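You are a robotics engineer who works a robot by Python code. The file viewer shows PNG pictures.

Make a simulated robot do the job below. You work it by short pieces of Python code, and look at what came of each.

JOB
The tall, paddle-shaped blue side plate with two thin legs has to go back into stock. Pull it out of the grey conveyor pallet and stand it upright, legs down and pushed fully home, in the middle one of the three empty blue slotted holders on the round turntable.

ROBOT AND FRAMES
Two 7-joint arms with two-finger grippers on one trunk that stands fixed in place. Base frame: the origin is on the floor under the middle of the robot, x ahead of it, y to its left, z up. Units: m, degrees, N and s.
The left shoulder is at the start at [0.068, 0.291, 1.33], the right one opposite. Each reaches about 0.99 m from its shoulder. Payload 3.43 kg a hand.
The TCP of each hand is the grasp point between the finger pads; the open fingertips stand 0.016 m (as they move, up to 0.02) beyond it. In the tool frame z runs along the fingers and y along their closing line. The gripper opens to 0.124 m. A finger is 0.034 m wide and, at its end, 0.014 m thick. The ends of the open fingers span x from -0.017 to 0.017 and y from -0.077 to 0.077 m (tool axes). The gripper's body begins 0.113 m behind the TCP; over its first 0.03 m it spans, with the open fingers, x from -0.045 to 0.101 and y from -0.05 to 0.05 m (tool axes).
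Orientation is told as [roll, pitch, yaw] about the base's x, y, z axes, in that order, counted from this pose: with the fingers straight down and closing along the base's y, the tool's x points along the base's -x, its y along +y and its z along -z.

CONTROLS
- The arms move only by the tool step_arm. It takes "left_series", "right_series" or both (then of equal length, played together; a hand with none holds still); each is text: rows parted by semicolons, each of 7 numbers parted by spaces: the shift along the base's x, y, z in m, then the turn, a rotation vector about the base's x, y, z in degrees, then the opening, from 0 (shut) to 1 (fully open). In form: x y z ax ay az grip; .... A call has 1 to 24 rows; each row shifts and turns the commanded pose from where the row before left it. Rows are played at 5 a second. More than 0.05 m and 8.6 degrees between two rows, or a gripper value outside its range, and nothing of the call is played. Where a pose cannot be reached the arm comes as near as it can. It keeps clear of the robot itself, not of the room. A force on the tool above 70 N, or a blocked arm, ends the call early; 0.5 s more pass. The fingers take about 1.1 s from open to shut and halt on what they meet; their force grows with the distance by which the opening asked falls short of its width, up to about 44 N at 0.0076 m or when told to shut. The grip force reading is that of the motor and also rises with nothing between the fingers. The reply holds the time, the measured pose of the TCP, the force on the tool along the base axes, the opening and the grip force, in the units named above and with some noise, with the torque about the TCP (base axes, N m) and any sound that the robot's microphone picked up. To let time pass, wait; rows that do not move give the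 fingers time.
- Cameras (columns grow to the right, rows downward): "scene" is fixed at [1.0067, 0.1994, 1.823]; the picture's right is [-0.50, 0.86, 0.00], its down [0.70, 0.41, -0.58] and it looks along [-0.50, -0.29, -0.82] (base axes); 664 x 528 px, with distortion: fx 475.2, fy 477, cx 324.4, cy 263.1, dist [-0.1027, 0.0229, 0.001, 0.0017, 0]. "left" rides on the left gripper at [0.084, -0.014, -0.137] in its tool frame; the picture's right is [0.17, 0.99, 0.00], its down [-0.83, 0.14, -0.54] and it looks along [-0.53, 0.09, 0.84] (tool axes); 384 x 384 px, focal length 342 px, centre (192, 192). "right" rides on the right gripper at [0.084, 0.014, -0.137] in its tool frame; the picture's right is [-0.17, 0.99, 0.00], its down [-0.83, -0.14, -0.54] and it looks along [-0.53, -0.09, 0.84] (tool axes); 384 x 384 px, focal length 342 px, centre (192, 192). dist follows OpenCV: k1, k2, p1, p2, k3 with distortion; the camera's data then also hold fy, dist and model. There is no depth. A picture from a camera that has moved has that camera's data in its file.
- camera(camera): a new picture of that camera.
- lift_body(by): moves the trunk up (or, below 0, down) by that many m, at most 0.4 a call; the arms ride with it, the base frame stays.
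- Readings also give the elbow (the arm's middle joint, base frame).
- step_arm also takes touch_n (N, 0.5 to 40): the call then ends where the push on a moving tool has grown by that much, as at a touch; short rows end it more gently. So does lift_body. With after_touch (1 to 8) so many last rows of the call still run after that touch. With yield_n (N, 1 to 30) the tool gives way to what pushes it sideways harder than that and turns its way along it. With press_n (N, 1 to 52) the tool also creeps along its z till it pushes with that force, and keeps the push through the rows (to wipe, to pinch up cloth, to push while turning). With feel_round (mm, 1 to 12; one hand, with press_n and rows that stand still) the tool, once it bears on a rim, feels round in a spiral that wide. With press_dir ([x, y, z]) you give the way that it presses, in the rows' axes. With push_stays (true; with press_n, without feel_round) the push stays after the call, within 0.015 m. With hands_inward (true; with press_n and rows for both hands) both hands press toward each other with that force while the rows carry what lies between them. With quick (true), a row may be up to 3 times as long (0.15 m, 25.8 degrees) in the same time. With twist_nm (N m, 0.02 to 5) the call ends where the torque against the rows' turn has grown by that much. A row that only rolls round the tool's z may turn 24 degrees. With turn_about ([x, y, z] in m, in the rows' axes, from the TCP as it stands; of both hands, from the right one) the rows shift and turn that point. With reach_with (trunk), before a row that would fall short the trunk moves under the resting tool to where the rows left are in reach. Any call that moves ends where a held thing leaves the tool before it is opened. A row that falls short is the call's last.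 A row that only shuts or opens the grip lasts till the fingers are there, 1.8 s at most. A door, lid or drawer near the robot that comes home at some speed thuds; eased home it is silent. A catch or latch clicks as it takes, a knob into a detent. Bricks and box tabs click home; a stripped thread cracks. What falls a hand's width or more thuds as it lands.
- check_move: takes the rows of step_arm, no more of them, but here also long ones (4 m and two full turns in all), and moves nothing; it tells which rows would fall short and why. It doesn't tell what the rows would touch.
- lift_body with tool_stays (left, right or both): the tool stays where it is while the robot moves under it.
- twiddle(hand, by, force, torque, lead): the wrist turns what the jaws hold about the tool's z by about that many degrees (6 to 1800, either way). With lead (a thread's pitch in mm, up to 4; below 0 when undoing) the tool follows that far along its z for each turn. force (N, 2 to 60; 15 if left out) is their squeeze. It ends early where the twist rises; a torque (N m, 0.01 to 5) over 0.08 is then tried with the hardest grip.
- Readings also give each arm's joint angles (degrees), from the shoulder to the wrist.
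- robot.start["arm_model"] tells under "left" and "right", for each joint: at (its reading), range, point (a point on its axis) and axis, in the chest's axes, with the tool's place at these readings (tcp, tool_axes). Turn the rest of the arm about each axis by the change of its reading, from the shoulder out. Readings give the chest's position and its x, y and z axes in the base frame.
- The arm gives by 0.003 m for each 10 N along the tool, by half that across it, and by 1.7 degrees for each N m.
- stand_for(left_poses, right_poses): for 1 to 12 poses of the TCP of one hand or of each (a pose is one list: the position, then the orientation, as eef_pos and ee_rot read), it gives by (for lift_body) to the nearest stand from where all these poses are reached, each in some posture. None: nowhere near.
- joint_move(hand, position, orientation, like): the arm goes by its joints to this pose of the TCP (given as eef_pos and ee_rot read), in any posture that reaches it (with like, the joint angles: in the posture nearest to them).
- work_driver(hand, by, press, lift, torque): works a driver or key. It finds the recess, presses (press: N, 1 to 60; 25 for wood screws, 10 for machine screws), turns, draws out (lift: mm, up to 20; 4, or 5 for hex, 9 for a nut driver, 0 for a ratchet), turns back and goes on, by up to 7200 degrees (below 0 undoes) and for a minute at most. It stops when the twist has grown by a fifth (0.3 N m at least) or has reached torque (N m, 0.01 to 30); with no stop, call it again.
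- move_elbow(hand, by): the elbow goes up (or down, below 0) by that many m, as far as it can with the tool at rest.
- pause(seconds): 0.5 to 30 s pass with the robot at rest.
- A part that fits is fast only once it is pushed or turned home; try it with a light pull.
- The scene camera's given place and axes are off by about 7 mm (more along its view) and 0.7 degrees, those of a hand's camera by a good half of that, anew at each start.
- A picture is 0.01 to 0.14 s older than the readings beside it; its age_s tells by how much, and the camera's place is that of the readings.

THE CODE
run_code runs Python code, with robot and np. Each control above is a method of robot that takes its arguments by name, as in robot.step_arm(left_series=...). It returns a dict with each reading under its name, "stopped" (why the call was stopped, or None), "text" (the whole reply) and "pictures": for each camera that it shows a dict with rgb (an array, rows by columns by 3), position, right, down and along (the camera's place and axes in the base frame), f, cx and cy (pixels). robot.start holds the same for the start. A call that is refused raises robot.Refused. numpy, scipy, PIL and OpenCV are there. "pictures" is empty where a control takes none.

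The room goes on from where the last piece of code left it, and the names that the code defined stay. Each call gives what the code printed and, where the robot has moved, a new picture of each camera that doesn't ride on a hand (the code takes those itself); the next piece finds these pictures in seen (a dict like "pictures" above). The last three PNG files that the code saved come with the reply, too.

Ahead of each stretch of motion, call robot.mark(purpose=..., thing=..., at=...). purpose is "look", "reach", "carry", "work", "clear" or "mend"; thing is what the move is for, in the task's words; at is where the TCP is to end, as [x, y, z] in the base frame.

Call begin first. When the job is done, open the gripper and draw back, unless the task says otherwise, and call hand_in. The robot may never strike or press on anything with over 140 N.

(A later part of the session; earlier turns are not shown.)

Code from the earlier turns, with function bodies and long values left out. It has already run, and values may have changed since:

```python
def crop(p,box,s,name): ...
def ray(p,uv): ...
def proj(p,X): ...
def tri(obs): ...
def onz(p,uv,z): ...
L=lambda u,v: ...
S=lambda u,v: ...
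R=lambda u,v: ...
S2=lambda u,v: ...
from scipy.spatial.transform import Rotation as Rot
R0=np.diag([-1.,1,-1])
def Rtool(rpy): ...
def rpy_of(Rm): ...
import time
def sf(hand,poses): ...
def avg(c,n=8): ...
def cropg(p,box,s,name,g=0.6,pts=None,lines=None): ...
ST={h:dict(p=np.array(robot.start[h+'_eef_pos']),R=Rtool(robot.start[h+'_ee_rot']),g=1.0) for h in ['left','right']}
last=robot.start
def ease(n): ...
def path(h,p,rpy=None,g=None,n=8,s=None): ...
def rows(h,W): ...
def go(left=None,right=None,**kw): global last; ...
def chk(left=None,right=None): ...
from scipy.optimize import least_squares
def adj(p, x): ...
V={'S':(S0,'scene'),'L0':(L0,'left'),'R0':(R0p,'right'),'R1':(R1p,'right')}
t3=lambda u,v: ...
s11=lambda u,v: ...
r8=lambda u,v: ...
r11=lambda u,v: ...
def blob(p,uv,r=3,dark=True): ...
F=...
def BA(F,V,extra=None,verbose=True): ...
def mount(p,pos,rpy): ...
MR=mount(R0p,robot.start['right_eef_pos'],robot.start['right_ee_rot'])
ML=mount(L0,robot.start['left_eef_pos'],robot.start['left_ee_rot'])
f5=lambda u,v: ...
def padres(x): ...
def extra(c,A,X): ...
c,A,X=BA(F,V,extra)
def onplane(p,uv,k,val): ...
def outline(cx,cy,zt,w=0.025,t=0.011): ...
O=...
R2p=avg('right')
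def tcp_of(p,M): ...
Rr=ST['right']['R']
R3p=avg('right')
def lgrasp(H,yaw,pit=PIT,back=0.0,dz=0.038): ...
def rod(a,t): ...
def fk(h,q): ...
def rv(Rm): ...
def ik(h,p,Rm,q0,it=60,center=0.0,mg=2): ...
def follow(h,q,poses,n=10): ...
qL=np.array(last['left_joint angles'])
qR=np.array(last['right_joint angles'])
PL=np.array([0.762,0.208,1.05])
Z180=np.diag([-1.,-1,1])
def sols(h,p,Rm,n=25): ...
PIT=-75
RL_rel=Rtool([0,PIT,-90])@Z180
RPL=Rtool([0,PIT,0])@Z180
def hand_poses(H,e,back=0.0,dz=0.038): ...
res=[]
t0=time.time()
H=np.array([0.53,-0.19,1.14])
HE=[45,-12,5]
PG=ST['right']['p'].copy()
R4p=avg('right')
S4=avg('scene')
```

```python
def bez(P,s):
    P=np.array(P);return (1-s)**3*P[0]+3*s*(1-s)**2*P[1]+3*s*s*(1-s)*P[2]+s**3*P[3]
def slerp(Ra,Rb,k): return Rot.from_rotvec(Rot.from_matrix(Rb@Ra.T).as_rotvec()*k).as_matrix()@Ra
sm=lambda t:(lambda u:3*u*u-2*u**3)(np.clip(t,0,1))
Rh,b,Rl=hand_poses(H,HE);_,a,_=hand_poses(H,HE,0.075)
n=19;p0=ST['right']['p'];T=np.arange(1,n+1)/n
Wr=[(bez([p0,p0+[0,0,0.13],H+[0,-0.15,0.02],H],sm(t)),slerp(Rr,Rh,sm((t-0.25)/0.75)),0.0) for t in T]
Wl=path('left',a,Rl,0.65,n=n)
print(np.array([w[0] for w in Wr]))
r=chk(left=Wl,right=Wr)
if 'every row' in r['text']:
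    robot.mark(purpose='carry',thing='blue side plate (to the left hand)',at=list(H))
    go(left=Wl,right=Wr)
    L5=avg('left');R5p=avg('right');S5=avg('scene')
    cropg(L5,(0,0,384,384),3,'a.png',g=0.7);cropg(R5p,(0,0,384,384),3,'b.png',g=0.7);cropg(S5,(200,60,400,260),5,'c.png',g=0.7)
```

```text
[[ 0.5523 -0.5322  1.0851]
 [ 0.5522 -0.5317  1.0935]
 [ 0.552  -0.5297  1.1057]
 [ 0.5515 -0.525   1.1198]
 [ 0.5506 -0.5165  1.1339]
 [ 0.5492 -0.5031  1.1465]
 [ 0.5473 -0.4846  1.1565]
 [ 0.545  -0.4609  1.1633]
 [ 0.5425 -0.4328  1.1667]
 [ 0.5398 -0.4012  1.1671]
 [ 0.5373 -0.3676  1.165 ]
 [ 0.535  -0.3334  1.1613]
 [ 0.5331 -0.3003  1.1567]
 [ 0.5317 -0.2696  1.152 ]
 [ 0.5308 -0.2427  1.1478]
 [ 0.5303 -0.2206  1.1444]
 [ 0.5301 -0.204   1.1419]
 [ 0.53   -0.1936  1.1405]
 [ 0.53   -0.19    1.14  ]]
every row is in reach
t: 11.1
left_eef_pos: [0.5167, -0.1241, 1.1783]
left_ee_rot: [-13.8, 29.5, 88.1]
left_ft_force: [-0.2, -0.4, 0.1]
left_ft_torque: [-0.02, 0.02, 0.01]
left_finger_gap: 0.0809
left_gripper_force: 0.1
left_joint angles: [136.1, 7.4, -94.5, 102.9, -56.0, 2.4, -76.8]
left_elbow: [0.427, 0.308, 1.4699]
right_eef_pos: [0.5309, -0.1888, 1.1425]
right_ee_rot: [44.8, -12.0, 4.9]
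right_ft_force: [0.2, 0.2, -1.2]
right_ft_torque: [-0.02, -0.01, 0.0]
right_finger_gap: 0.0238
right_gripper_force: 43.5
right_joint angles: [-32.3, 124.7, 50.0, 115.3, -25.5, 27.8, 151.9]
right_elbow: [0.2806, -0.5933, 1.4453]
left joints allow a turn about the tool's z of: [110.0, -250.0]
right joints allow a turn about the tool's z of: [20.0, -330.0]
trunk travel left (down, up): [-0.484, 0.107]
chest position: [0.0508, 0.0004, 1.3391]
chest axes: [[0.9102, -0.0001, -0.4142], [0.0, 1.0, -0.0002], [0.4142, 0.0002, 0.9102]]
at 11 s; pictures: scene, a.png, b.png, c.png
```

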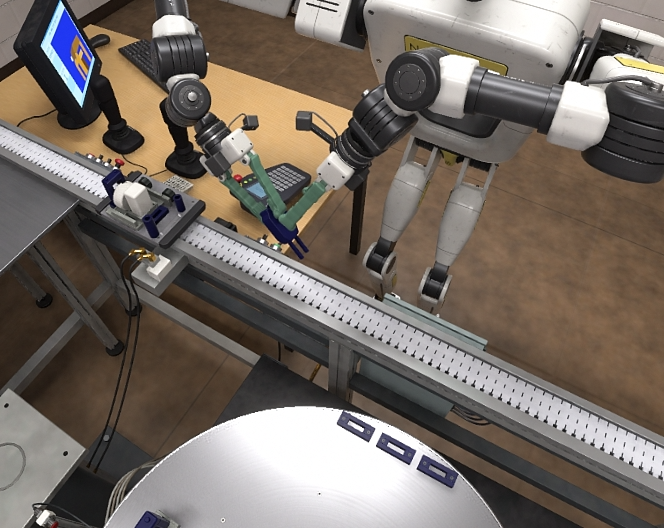

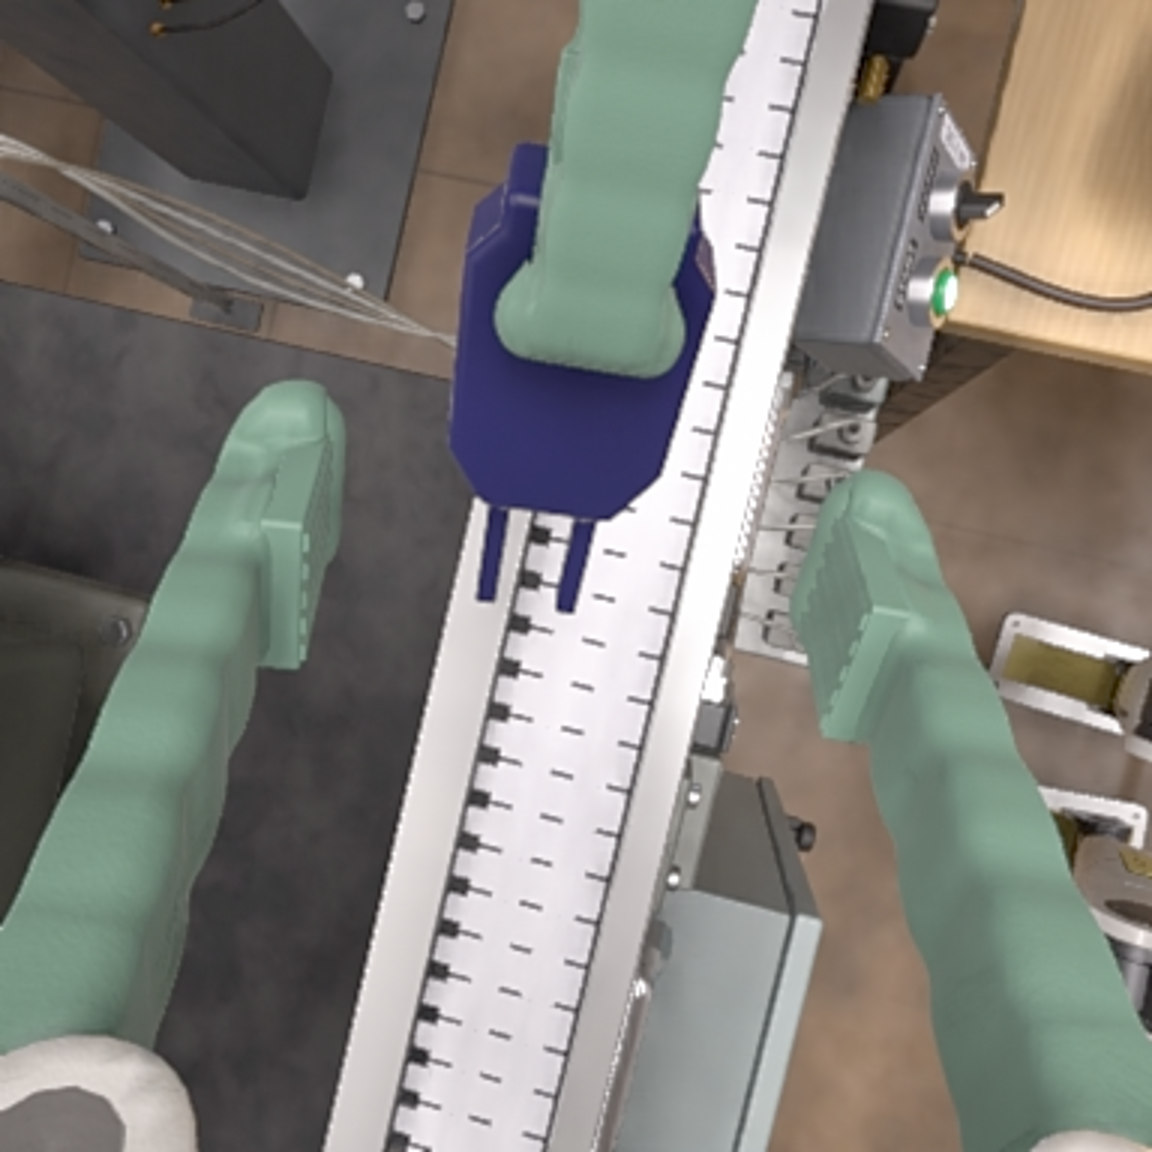

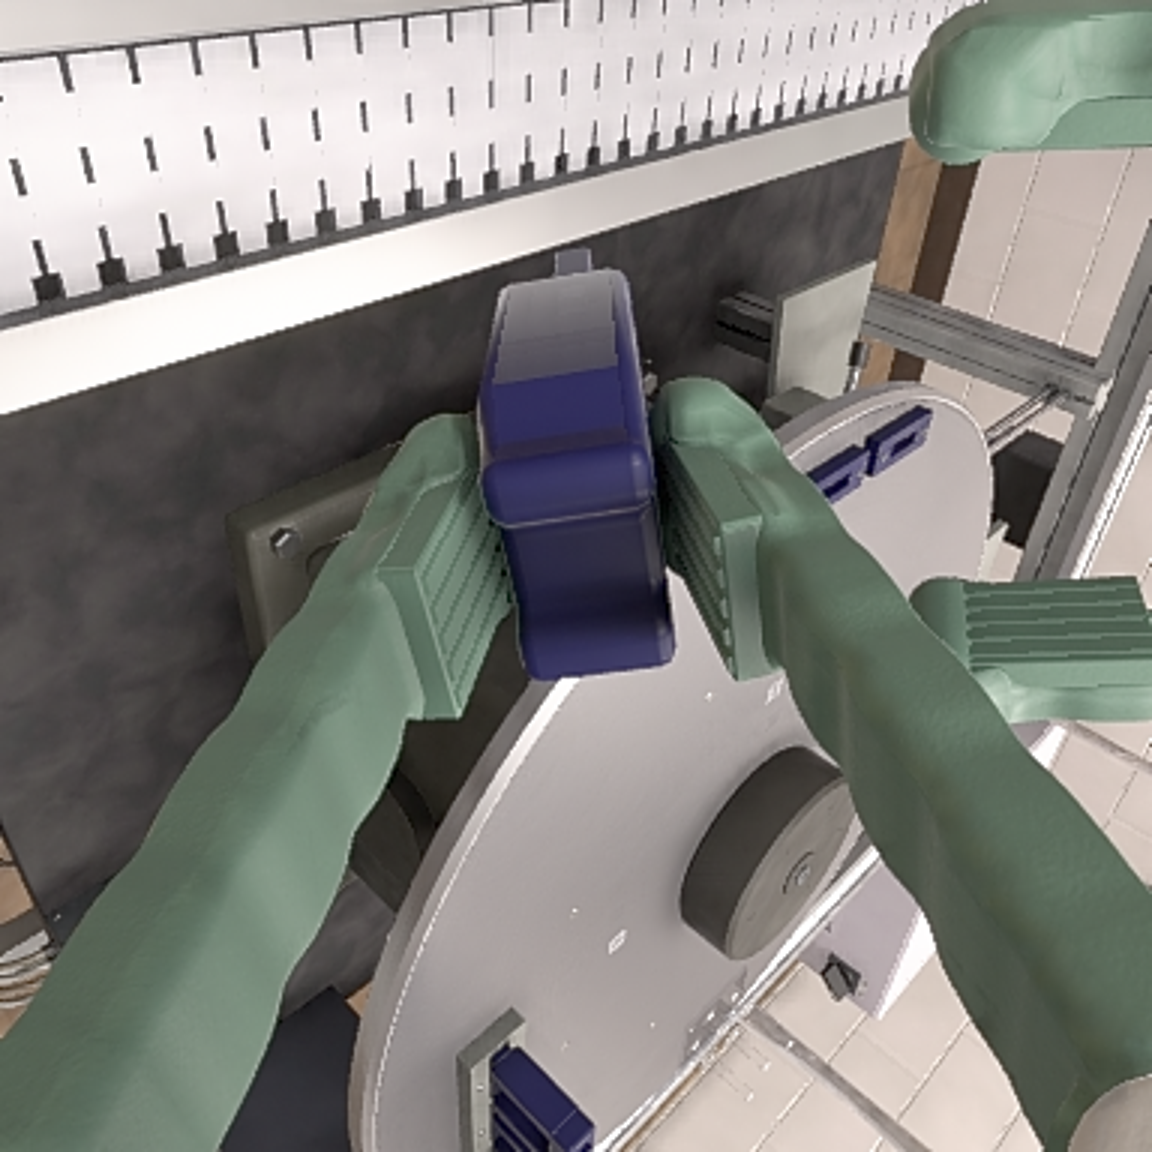

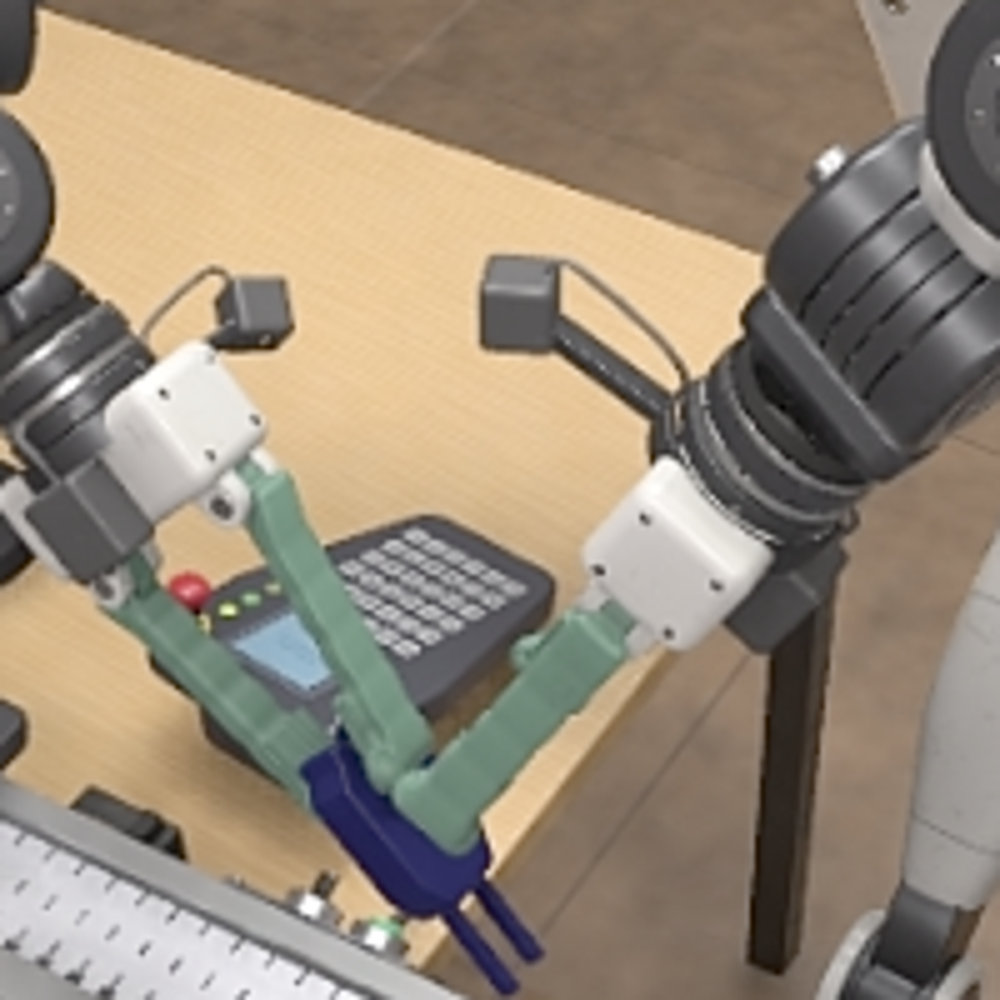

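```python
HR=last
def camT(p):
    T=np.eye(4);M=np.stack([p['right'],p['down'],p['along']],1);u,s_,vt=np.linalg.svd(M);T[:3,:3]=u@vt;T[:3,3]=p['position'];return T
ap=lambda T,X:np.atleast_2d(X)@T[:3,:3].T+T[:3,3]
T35=camT(adj(R5p,c['right']))@np.linalg.inv(camT(adj(R3p,c['right'])))
O5=[ap(T35,o) for o in O[:2]]
print(tcp_of(L5,ML)[0],rpy_of(tcp_of(L5,ML)[1]),ST['left']['p'],tcp_of(R5p,MR)[0])
cropg(L5,(135,40,255,215),6,'a.png',g=0.6,lines=[proj(adj(L5,c['left']),o) for o in O5])
cropg(S5,(250,195,320,265),14,'b.png',g=0.6)
cropg(L5,(145,150,215,210),14,'c.png',g=0.6)
```

```text
[ 0.514  -0.1235  1.1782] [-13.7306  29.4208  88.0278] [ 0.5161 -0.1256  1.1789] [ 0.5315 -0.189   1.1401]
at 11 s; pictures: a.png, b.png, c.png
```

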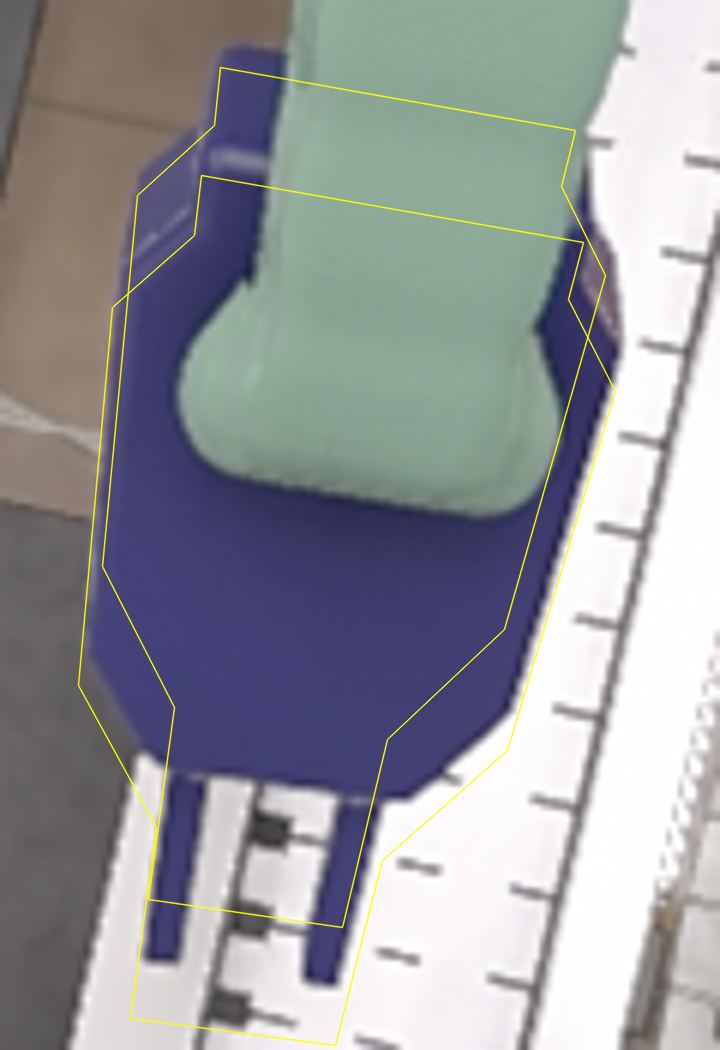

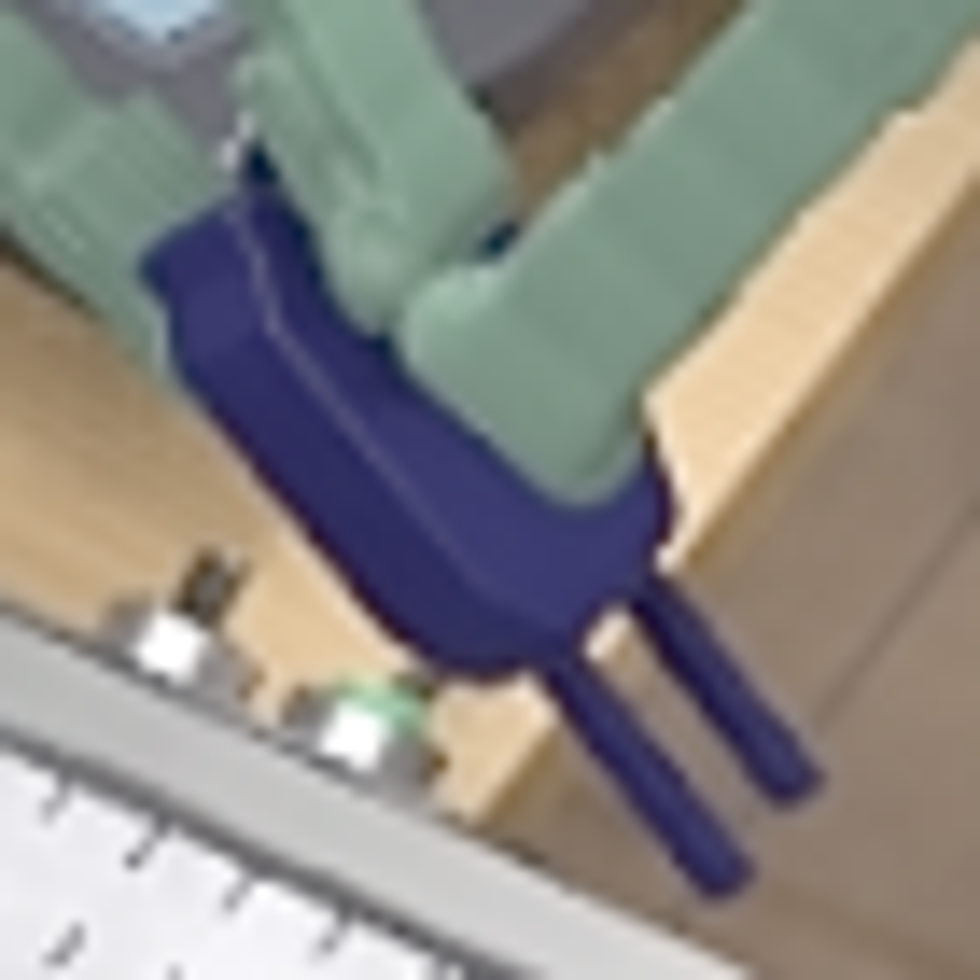

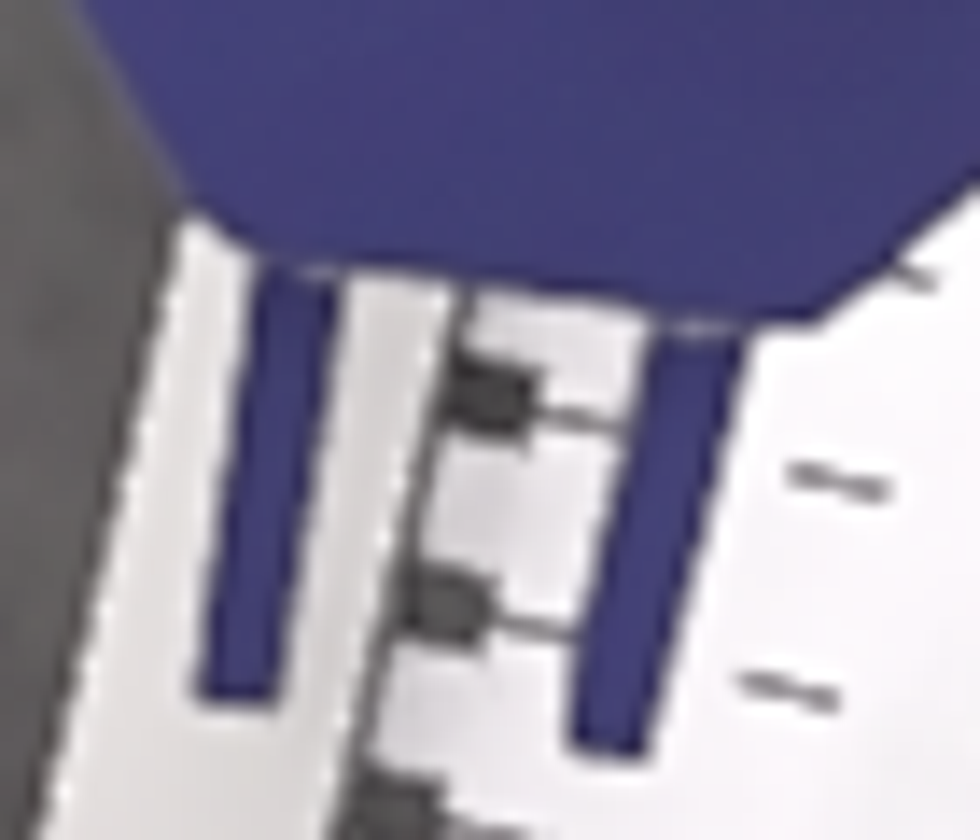

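```python
def from_reading(p,M,pos,rpy):
    q=dict(p);Rt=Rtool(rpy);q['position']=np.array(pos)+Rt@M['position']
    for k in ['right','down','along']:q[k]=Rt@M[k]
    return q
RD={'R0':([0.4656,-0.3979,1.2823],[0,.1,0]),'R1':([0.5539,-0.5355,1.1367],[-.1,.2,.1]),'R2':([0.5504,-0.53,1.0578],[-.1,0,0]),'R3':([0.5522,-0.532,1.0583],[0,0,0]),'R4':([0.5532,-0.5316,1.0831],[-.1,-.2,0])}
V.update({'R2':(R2p,'right'),'R3':(R3p,'right'),'R4':(R4p,'right')})
for v,p,hs,tA,hc in [('R2',R2p,[(512,947),(812,916),(560,1106),(822,1082)],(721,87),(614,186)),('R3',R3p,[(513,944),(814,913),(561,1104),(824,1080)],(725.5,79.5),(618,181)),('R4',R4p,[(515,916),(807,886),(561,1076),(817,1052)],(709,57),(614,156))]:
    for i,h in enumerate(hs):F['h%d'%(i+1)][v]=blob(p,t3(*h))
    F['tubeA'][v]=t3(*tA);F['hc'][v]=t3(*hc)
def BA2(F,V,extra=None,sig=(.0003,.0007),verbose=True,zs=.006):
    names=list(F);cams=['scene','left','right'];vs=[v for v in V if v!='S']
    X0=np.array([tri([(V[v][0],uv) for v,uv in F[n].items()])[0] for n in names])
    def unpack(x):
        c={k:x[6*i:6*i+6] for i,k in enumerate(cams)}
        e={v:x[18+6*i:24+6*i] for i,v in enumerate(vs)};e['S']=np.zeros(6)
        return c,e,x[18+6*len(vs):].reshape(-1,3)
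    idx={v:[i for i,n in enumerate(names) if v in F[n]] for v in V};UV={v:np.array([F[names[i]][v] for i in idx[v]]) for v in V}
    def res(x):
        c,e,X=unpack(x);A={v:adj(V[v][0],c[V[v][1]]+e[v]) for v in V};o=[]
        for v in V:
            if idx[v]:o+=list(((proj(A[v],X[idx[v]])-UV[v])/0.25).ravel())
        o+=list(c['scene']/[.005,.005,.010,.008,.008,.008])
        for k in cams[1:]: o+=list(c[k]/[.003,.003,zs,.005,.005,.005])
        for v in vs:o+=list(e[v]/np.repeat(sig,3))
        if extra:o+=list(extra(c,A,dict(zip(names,X))))
        return np.array(o)
    s=least_squares(res,np.r_[np.zeros(18+6*len(vs)),X0.ravel()],x_scale=0.001)
    c,e,X=unpack(s.x);A={v:adj(V[v][0],c[V[v][1]]+e[v]) for v in V}
    sd=np.sqrt(np.diag(np.linalg.inv(s.jac.T@s.jac)));cs,_,Xs=unpack(sd)
    print('cost',s.cost)
    for k in cams:print(k,c[k][:3]*1000,np.degrees(c[k][3:]),'sd',cs[k][:3]*1000,np.degrees(cs[k][3:]))
    for v in vs:print(v,e[v][:3]*1000,np.degrees(e[v][3:]))
    if verbose:
        for n,Xn,sn in zip(names,X,Xs):print(n,Xn,sn*1000,{v:np.round(proj(A[v],Xn)[0]-uv,1).tolist() for v,uv in F[n].items()})
    return c,A,dict(zip(names,X))
_=BA2(F,V,extra,verbose=False)
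Vr=dict(V)
for v in RD:Vr[v]=(from_reading(V[v][0],MR,*RD[v]),'right')
_=BA2(F,Vr,extra,verbose=False)
for i in range(3):
    q=robot.camera(camera='left')['pictures']['left'];print(q['position'],q['along'])
```

```text
cost 34.673181503901645
scene [ 2.0461 -1.541  -2.6474] [-0.2153  0.3196  0.2192] sd [3.2915 3.965  4.4472] [0.1742 0.1877 0.1125]
left [-0.7374  0.1001 -4.9406] [ 0.2261  0.0911 -0.0461] sd [0.6377 2.0775 3.5795] [0.2549 0.2078 0.0855]
right [-1.5447  0.7482  9.5491] [ 0.1741  0.1682 -0.2815] sd [0.3124 2.0465 3.3329] [0.1139 0.1133 0.0675]
L0 [ 0.0092 -0.0013  0.0142] [0.0008 0.0008 0.0002]
R0 [-0.0618  0.1328  0.0012] [-0.0089 -0.0178  0.0012]
R1 [ 0.207  -0.1709 -0.2241] [-0.0153 -0.0146  0.0208]
R2 [-0.3542  0.461   0.3836] [-0.0011 -0.0449  0.002 ]
R3 [ 0.0386  0.071  -0.1743] [-0.0643  0.0405 -0.0065]
R4 [ 0.1557 -0.4872  0.0088] [ 0.0915  0.0386 -0.0205]
cost 42.79578207860511
scene [ 2.0462 -1.3993 -2.0714] [-0.1201  0.3295  0.2502] sd [3.2903 3.9653 4.4465] [0.1742 0.1878 0.1128]
left [-0.5881 -0.2108 -5.2387] [ 0.2282  0.0398 -0.0436] sd [0.6385 2.0773 3.5791] [0.2549 0.2081 0.0855]
right [-1.4398  0.6748  9.3128] [ 0.2709  0.1262 -0.283 ] sd [0.3133 2.0459 3.3324] [0.1144 0.1136 0.0675]
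L0 [-0.0027 -0.0003  0.0109] [ 0.0005 -0.0011  0.0005]
R0 [-0.1683  0.1726 -0.0785] [-0.0421 -0.0463  0.0108]
R1 [ 0.6956 -0.4729 -0.435 ] [0.0157 0.0269 0.0383]
R2 [-0.5241  0.5724  0.4209] [-0.0289  0.0082 -0.0327]
R3 [ 0.0244 -0.1403 -0.2213] [-0.0377  0.0088 -0.0006]
R4 [-0.0293 -0.13    0.3113] [ 0.0977  0.0033 -0.0168]
[ 0.4957 -0.1308  1.3372] [ 0.1147  0.0474 -0.9922]
[ 0.4957 -0.1308  1.3372] [ 0.1147  0.0474 -0.9922]
[ 0.4957 -0.1308  1.3372] [ 0.1147  0.0474 -0.9922]
at 11 s; pictures: none, as the robot has not moved
```

```python
pl,Rlm=tcp_of(L5,ML)
C=ap(T35,[0.552,-0.5313,1.021])[0]
print('in tool',Rlm.T@(C-pl),'rel rot',Rot.from_matrix(Rlm.T@T35[:3,:3]@RL_rel).as_rotvec(degrees=True))
d=Rlm.T@(C-pl)+[0,0.0005,-0.002]
tgt=ST['left']['p']+Rl@d;print(tgt,b)
W=path('left',tgt,Rl,0.6,n=7)
r=chk(left=W)
if 'every row' in r['text']:
    robot.mark(purpose='reach',thing='blue side plate (take over with the left hand)',at=list(tgt))
    go(left=W)
    L6=avg('left');R6p=avg('right');S6=avg('scene')
    cropg(L6,(0,0,384,384),3,'a.png',g=0.7,lines=[proj(adj(L6,c['left']),o) for o in O5]);cropg(R6p,(0,0,384,384),3,'b.png',g=0.7);cropg(S6,(200,80,380,270),5,'c.png',g=0.7)
    pl,Rlm=tcp_of(L6,ML);print('in tool',Rlm.T@(C-pl))
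```

```text
in tool [ 0.0037 -0.003   0.0765] rel rot [ 0.0079 -0.1192 -0.0825]
[ 0.535  -0.1645  1.1181] [ 0.5328 -0.1618  1.1154]
every row is in reach
t: 13.1
left_eef_pos: [0.5355, -0.1647, 1.1167]
left_ee_rot: [-13.6, 29.3, 88.0]
left_ft_force: [-0.5, -0.7, -0.2]
left_ft_torque: [-0.02, -0.01, 0.03]
left_finger_gap: 0.0736
left_gripper_force: 0.1
left_joint angles: [130.1, 0.8, -98.6, 94.4, -52.5, -1.3, -81.4]
left_elbow: [0.44, 0.2685, 1.4324]
right_eef_pos: [0.531, -0.1893, 1.1423]
right_ee_rot: [44.8, -12.0, 4.9]
right_ft_force: [0.1, 0.0, -0.3]
right_ft_torque: [0.0, 0.02, 0.02]
right_finger_gap: 0.0238
right_gripper_force: 44.4
right_joint angles: [-32.3, 124.7, 49.9, 115.3, -25.6, 27.7, 151.9]
right_elbow: [0.2812, -0.5945, 1.4423]
left joints allow a turn about the tool's z of: [100.0, -260.0]
trunk travel left (down, up): [-0.484, 0.107]
chest position: [0.0508, 0.0001, 1.3391]
chest axes: [[0.9102, 0.0, -0.4142], [0.0, 1.0, 0.0], [0.4142, 0.0, 0.9102]]
in tool [-0.0007  0.0005  0.0017]
at 13 s; pictures: scene, a.png, b.png, c.png
```

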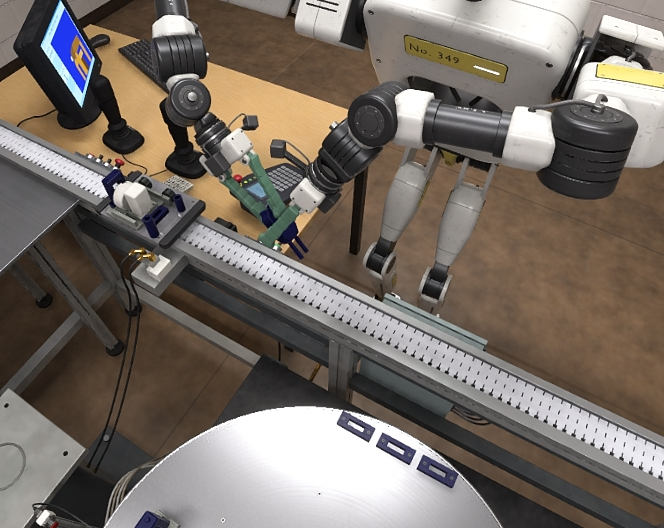

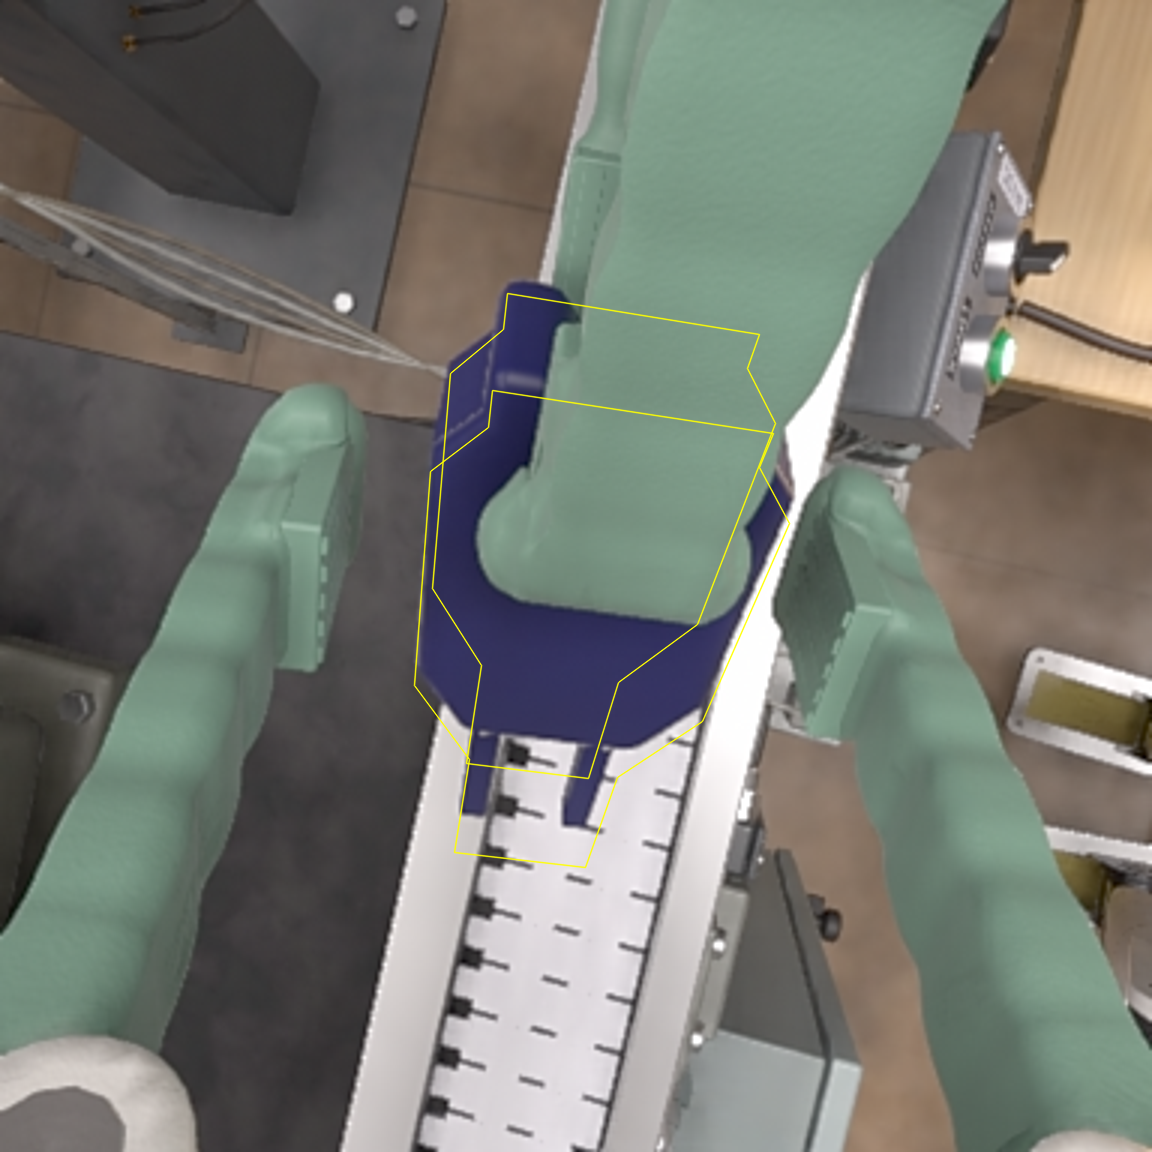

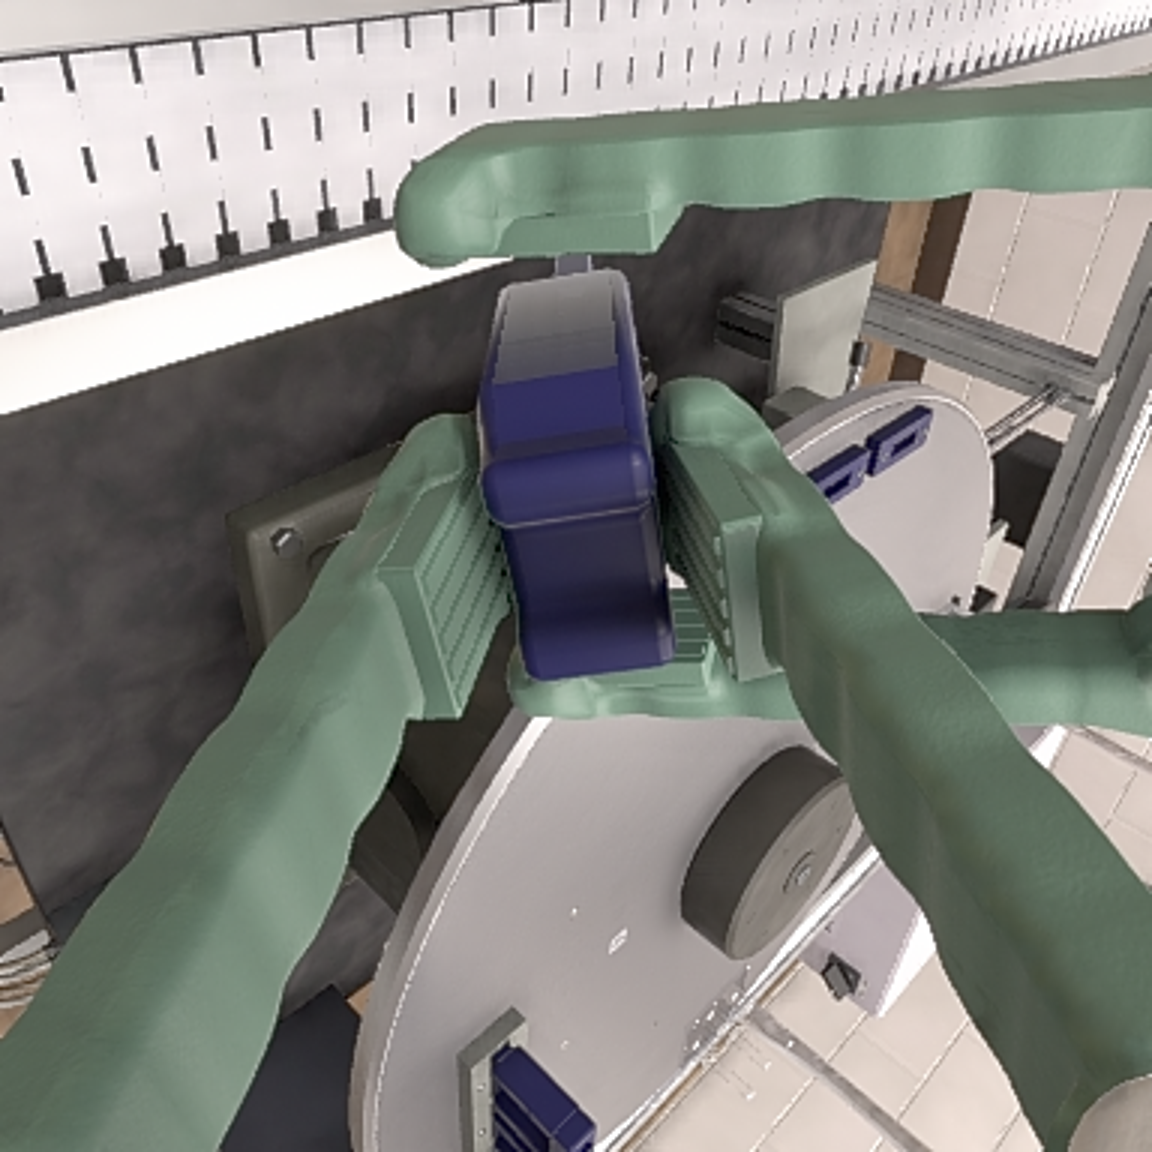

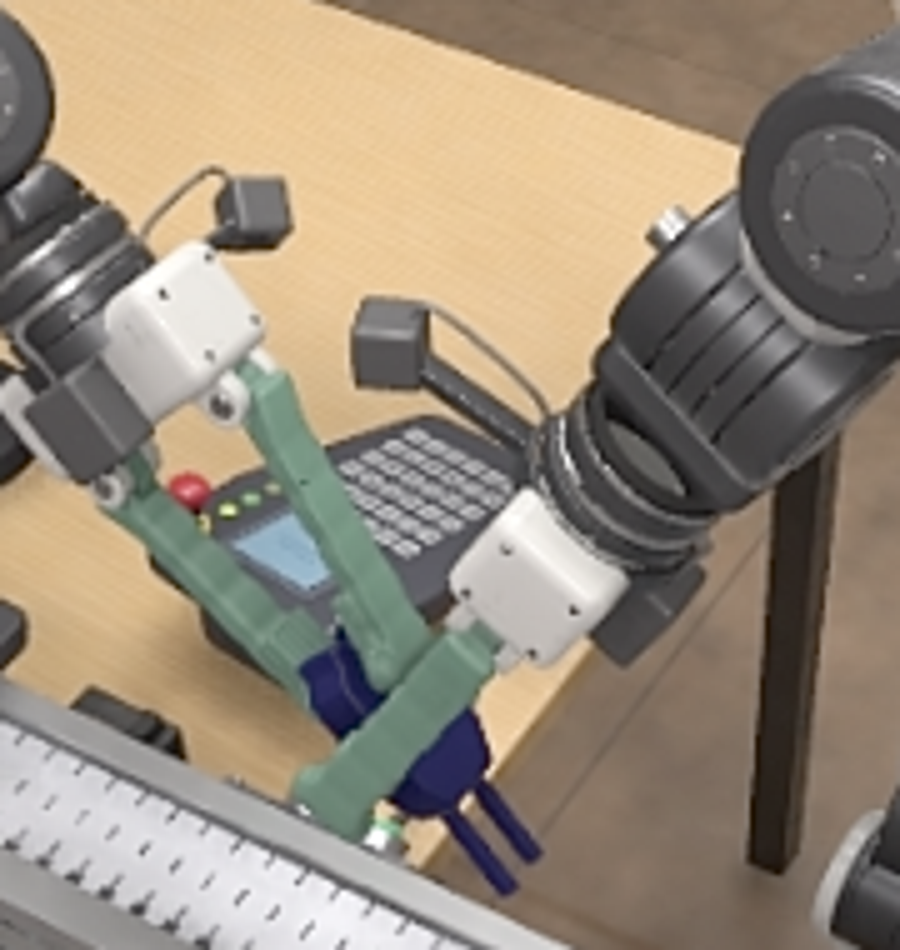

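```python
p=ST['left']['p']+Rl@[0,0.001,-0.001]
go(left=[(p,Rl,0.5),(p,Rl,0.0),(p,Rl,0.0),(p,Rl,0.0)])
L7=avg('left');R7p=avg('right');S7=avg('scene')
cropg(L7,(0,0,384,384),3,'a.png',g=0.7);cropg(R7p,(0,0,384,384),3,'b.png',g=0.7)
```

```text
t: 14.4
left_eef_pos: [0.5338, -0.1652, 1.1168]
left_ee_rot: [-13.8, 29.4, 88.1]
left_ft_force: [0.0, 0.5, 2.3]
left_mean force: [0.46, 0.28, 0.93]
left_ft_torque: [-0.01, -0.1, -0.05]
left_finger_gap: 0.0502
left_gripper_force: 43.2
left_joint angles: [130.1, 1.0, -98.5, 95.0, -52.6, -1.8, -80.8]
left_elbow: [0.4375, 0.2673, 1.4302]
right_eef_pos: [0.5305, -0.1892, 1.1424]
right_ee_rot: [44.7, -12.0, 4.9]
right_ft_force: [1.1, -0.2, -2.6]
right_mean force: [-0.17, -0.5, -2.14]
right_ft_torque: [-0.02, 0.06, 0.05]
right_finger_gap: 0.0238
right_gripper_force: 44.2
right_joint angles: [-32.2, 124.7, 49.9, 115.4, -25.6, 27.7, 152.0]
right_elbow: [0.279, -0.5913, 1.4474]
left joints allow a turn about the tool's z of: [100.0, -260.0]
trunk travel left (down, up): [-0.484, 0.107]
chest position: [0.0509, 0.0001, 1.3391]
chest axes: [[0.9102, 0.0, -0.4143], [0.0, 1.0, 0.0], [0.4143, 0.0, 0.9102]]
at 14 s; pictures: scene, a.png, b.png
```

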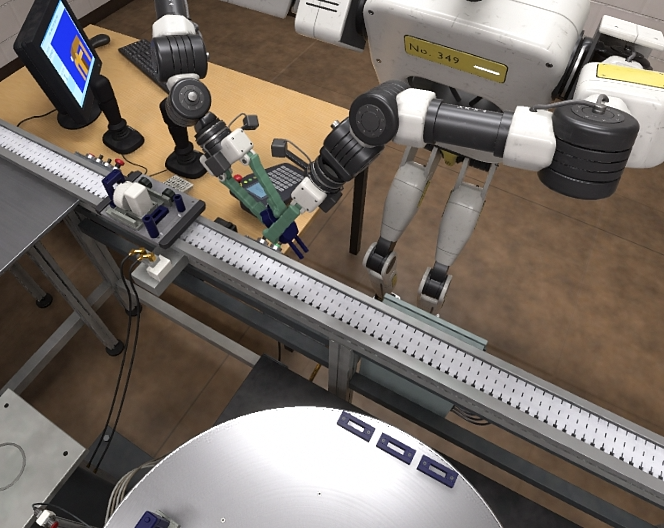

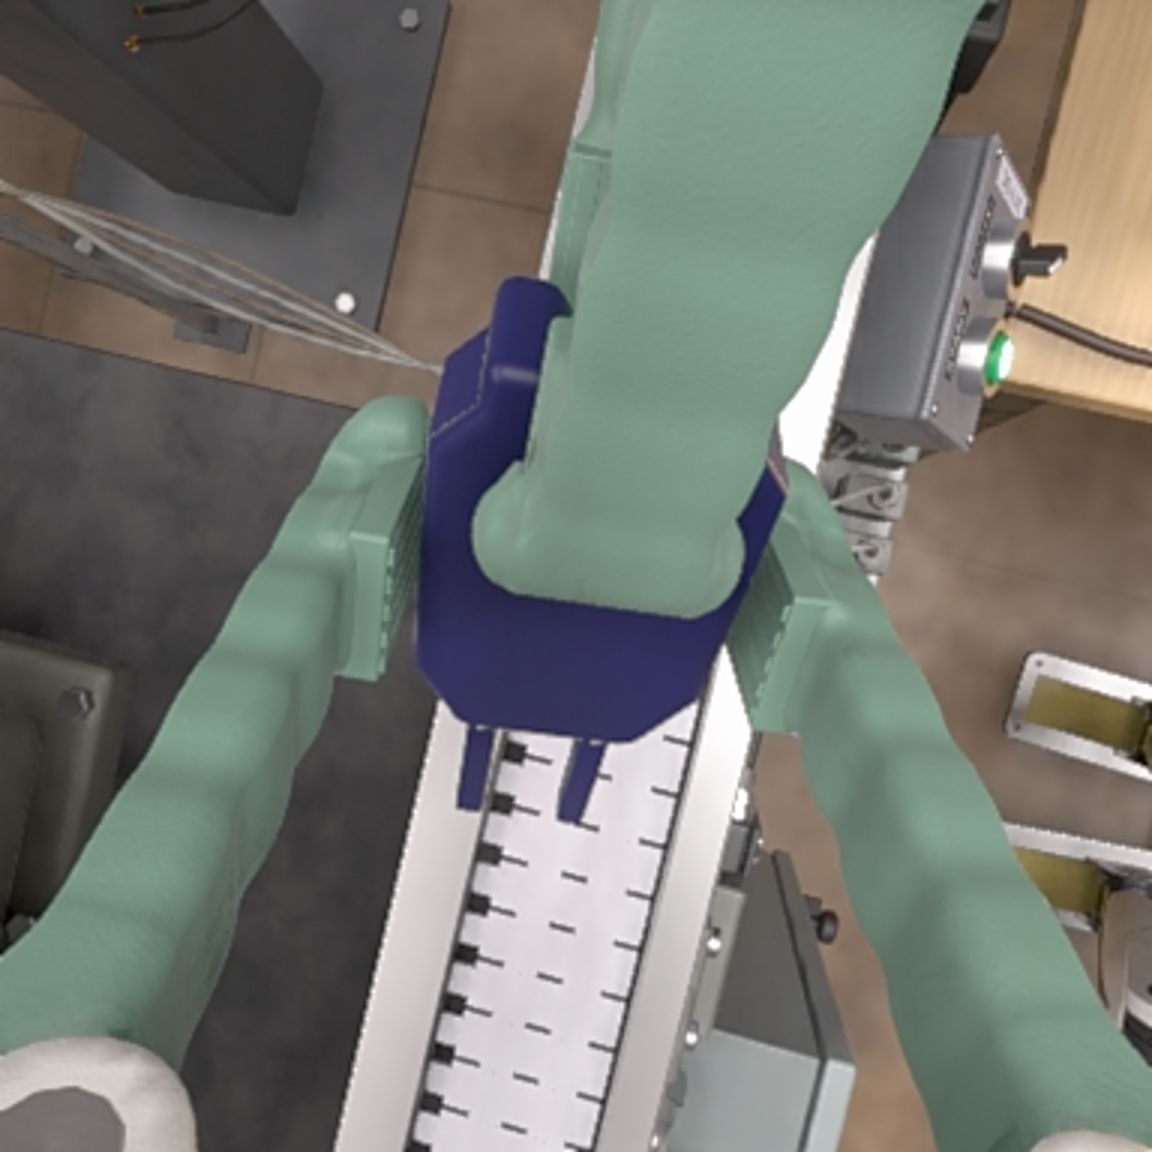

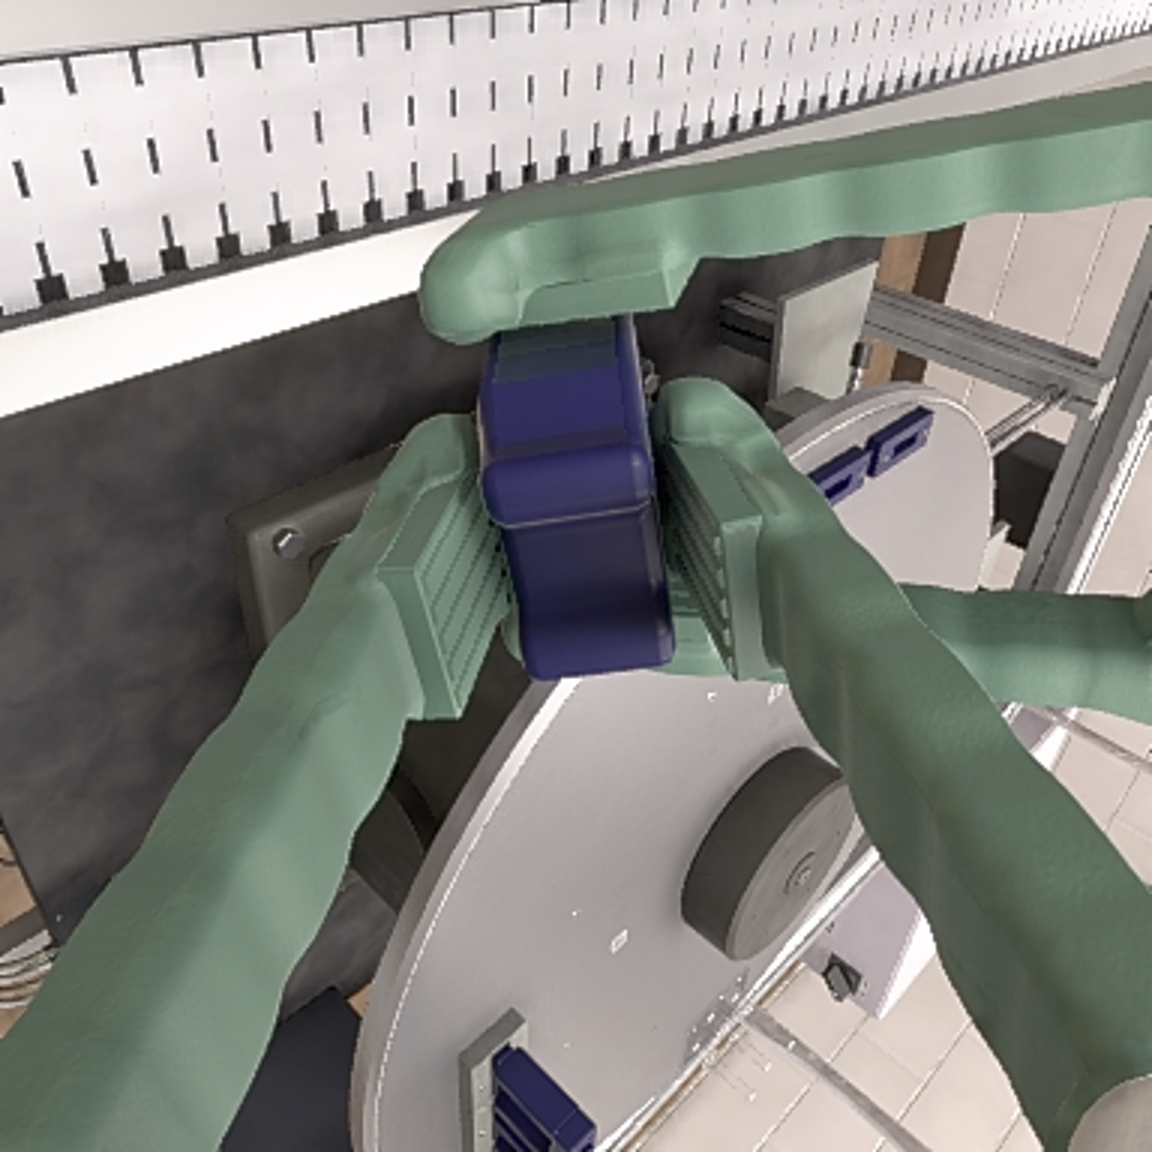

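```python
pb=H-Rh[:,2]*0.12+np.array([0,-0.02,0])
W=[(H,Rh,0.42),(H,Rh,0.42)]+[(q,Rh,0.42+0.58*sm((i-2)/5)) for i,(q,_,_) in enumerate(path('right',pb,n=8))]
r=chk(right=W)
assert 'every row' in r['text']
robot.mark(purpose='clear',thing='blue side plate (right hand lets go)',at=list(pb))
go(right=W)
L8=avg('left');R8p=avg('right');S8=avg('scene')
assert abs(last['left_finger_gap']-0.050)<0.002
hov=np.array([0.760,0.208,1.105]);p0=ST['left']['p']
ang=np.degrees(np.linalg.norm(Rot.from_matrix(RPL@Rl.T).as_rotvec()));print(ang)
n=20;T=np.arange(1,n+1)/n
Wl=[(bez([p0,p0+(hov-p0)*0.33+[0,0,0.015],p0+(hov-p0)*0.8+[0,0,0.03],hov],sm(t)),slerp(Rl,RPL,sm(t)),0.0) for t in T]
r=chk(left=Wl)
assert 'every row' in r['text']
robot.mark(purpose='carry',thing='blue side plate (to the middle holder)',at=[0.763,0.208,1.05])
go(left=Wl)
L9=avg('left');R9p=avg('right');S9=avg('scene')
cropg(L9,(0,0,384,384),3,'a.png',g=0.7);cropg(R8p,(0,0,384,384),3,'b.png',g=0.7);cropg(S9,(320,350,480,510),6,'c.png',g=0.7)
```

```text
every row is in reach
t: 17.3
left_eef_pos: [0.534, -0.1649, 1.1178]
left_ee_rot: [-13.7, 29.4, 88.3]
left_ft_force: [0.0, 0.4, 0.5]
left_ft_torque: [-0.03, 0.02, 0.0]
left_finger_gap: 0.0502
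left_gripper_force: 43.8
left_joint angles: [130.1, 1.0, -98.5, 95.0, -52.6, -1.8, -80.8]
left_elbow: [0.4375, 0.2673, 1.4302]
right_eef_pos: [0.5207, -0.2964, 1.2244]
right_ee_rot: [45.1, -12.2, 4.7]
right_ft_force: [0.7, -0.4, 0.9]
right_ft_torque: [0.0, -0.01, -0.01]
right_finger_gap: 0.1234
right_gripper_force: 0.0
right_joint angles: [-17.2, 114.1, 47.8, 109.8, -41.5, 44.6, 142.9]
right_elbow: [0.2007, -0.6295, 1.4513]
right joints allow a turn about the tool's z of: [30.0, -330.0]
trunk travel left (down, up): [-0.484, 0.107]
chest position: [0.0508, 0.0001, 1.3393]
chest axes: [[0.9103, 0.0, -0.414], [0.0, 1.0, 0.0], [0.414, 0.0, 0.9103]]
90.42998806467747
every row is in reach
t: 21.5
left_eef_pos: [0.7604, 0.2076, 1.104]
left_ee_rot: [-0.8, 74.9, 179.2]
left_ft_force: [0.8, -0.1, -0.7]
left_ft_torque: [0.05, 0.03, -0.02]
left_finger_gap: 0.0502
left_gripper_force: 43.2
left_joint angles: [112.6, 38.5, -113.6, 107.4, 5.3, -67.1, -76.7]
left_elbow: [0.387, 0.5064, 1.3046]
right_eef_pos: [0.5204, -0.2962, 1.2246]
right_ee_rot: [45.0, -12.2, 4.7]
right_ft_force: [-0.4, -0.1, -0.3]
right_ft_torque: [0.01, 0.02, 0.03]
right_finger_gap: 0.1234
right_gripper_force: 0.0
right_joint angles: [-16.8, 114.1, 47.8, 109.9, -41.7, 44.8, 142.9]
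right_elbow: [0.2007, -0.6295, 1.4513]
left joints allow a turn about the tool's z of: [150.0, -320.0]
trunk travel left (down, up): [-0.484, 0.107]
chest position: [0.0494, 0.001, 1.3377]
chest axes: [[0.9094, 0.0, -0.4159], [0.0, 1.0, 0.0], [0.4159, 0.0, 0.9094]]
at 22 s; pictures: scene, a.png, b.png, c.png
```

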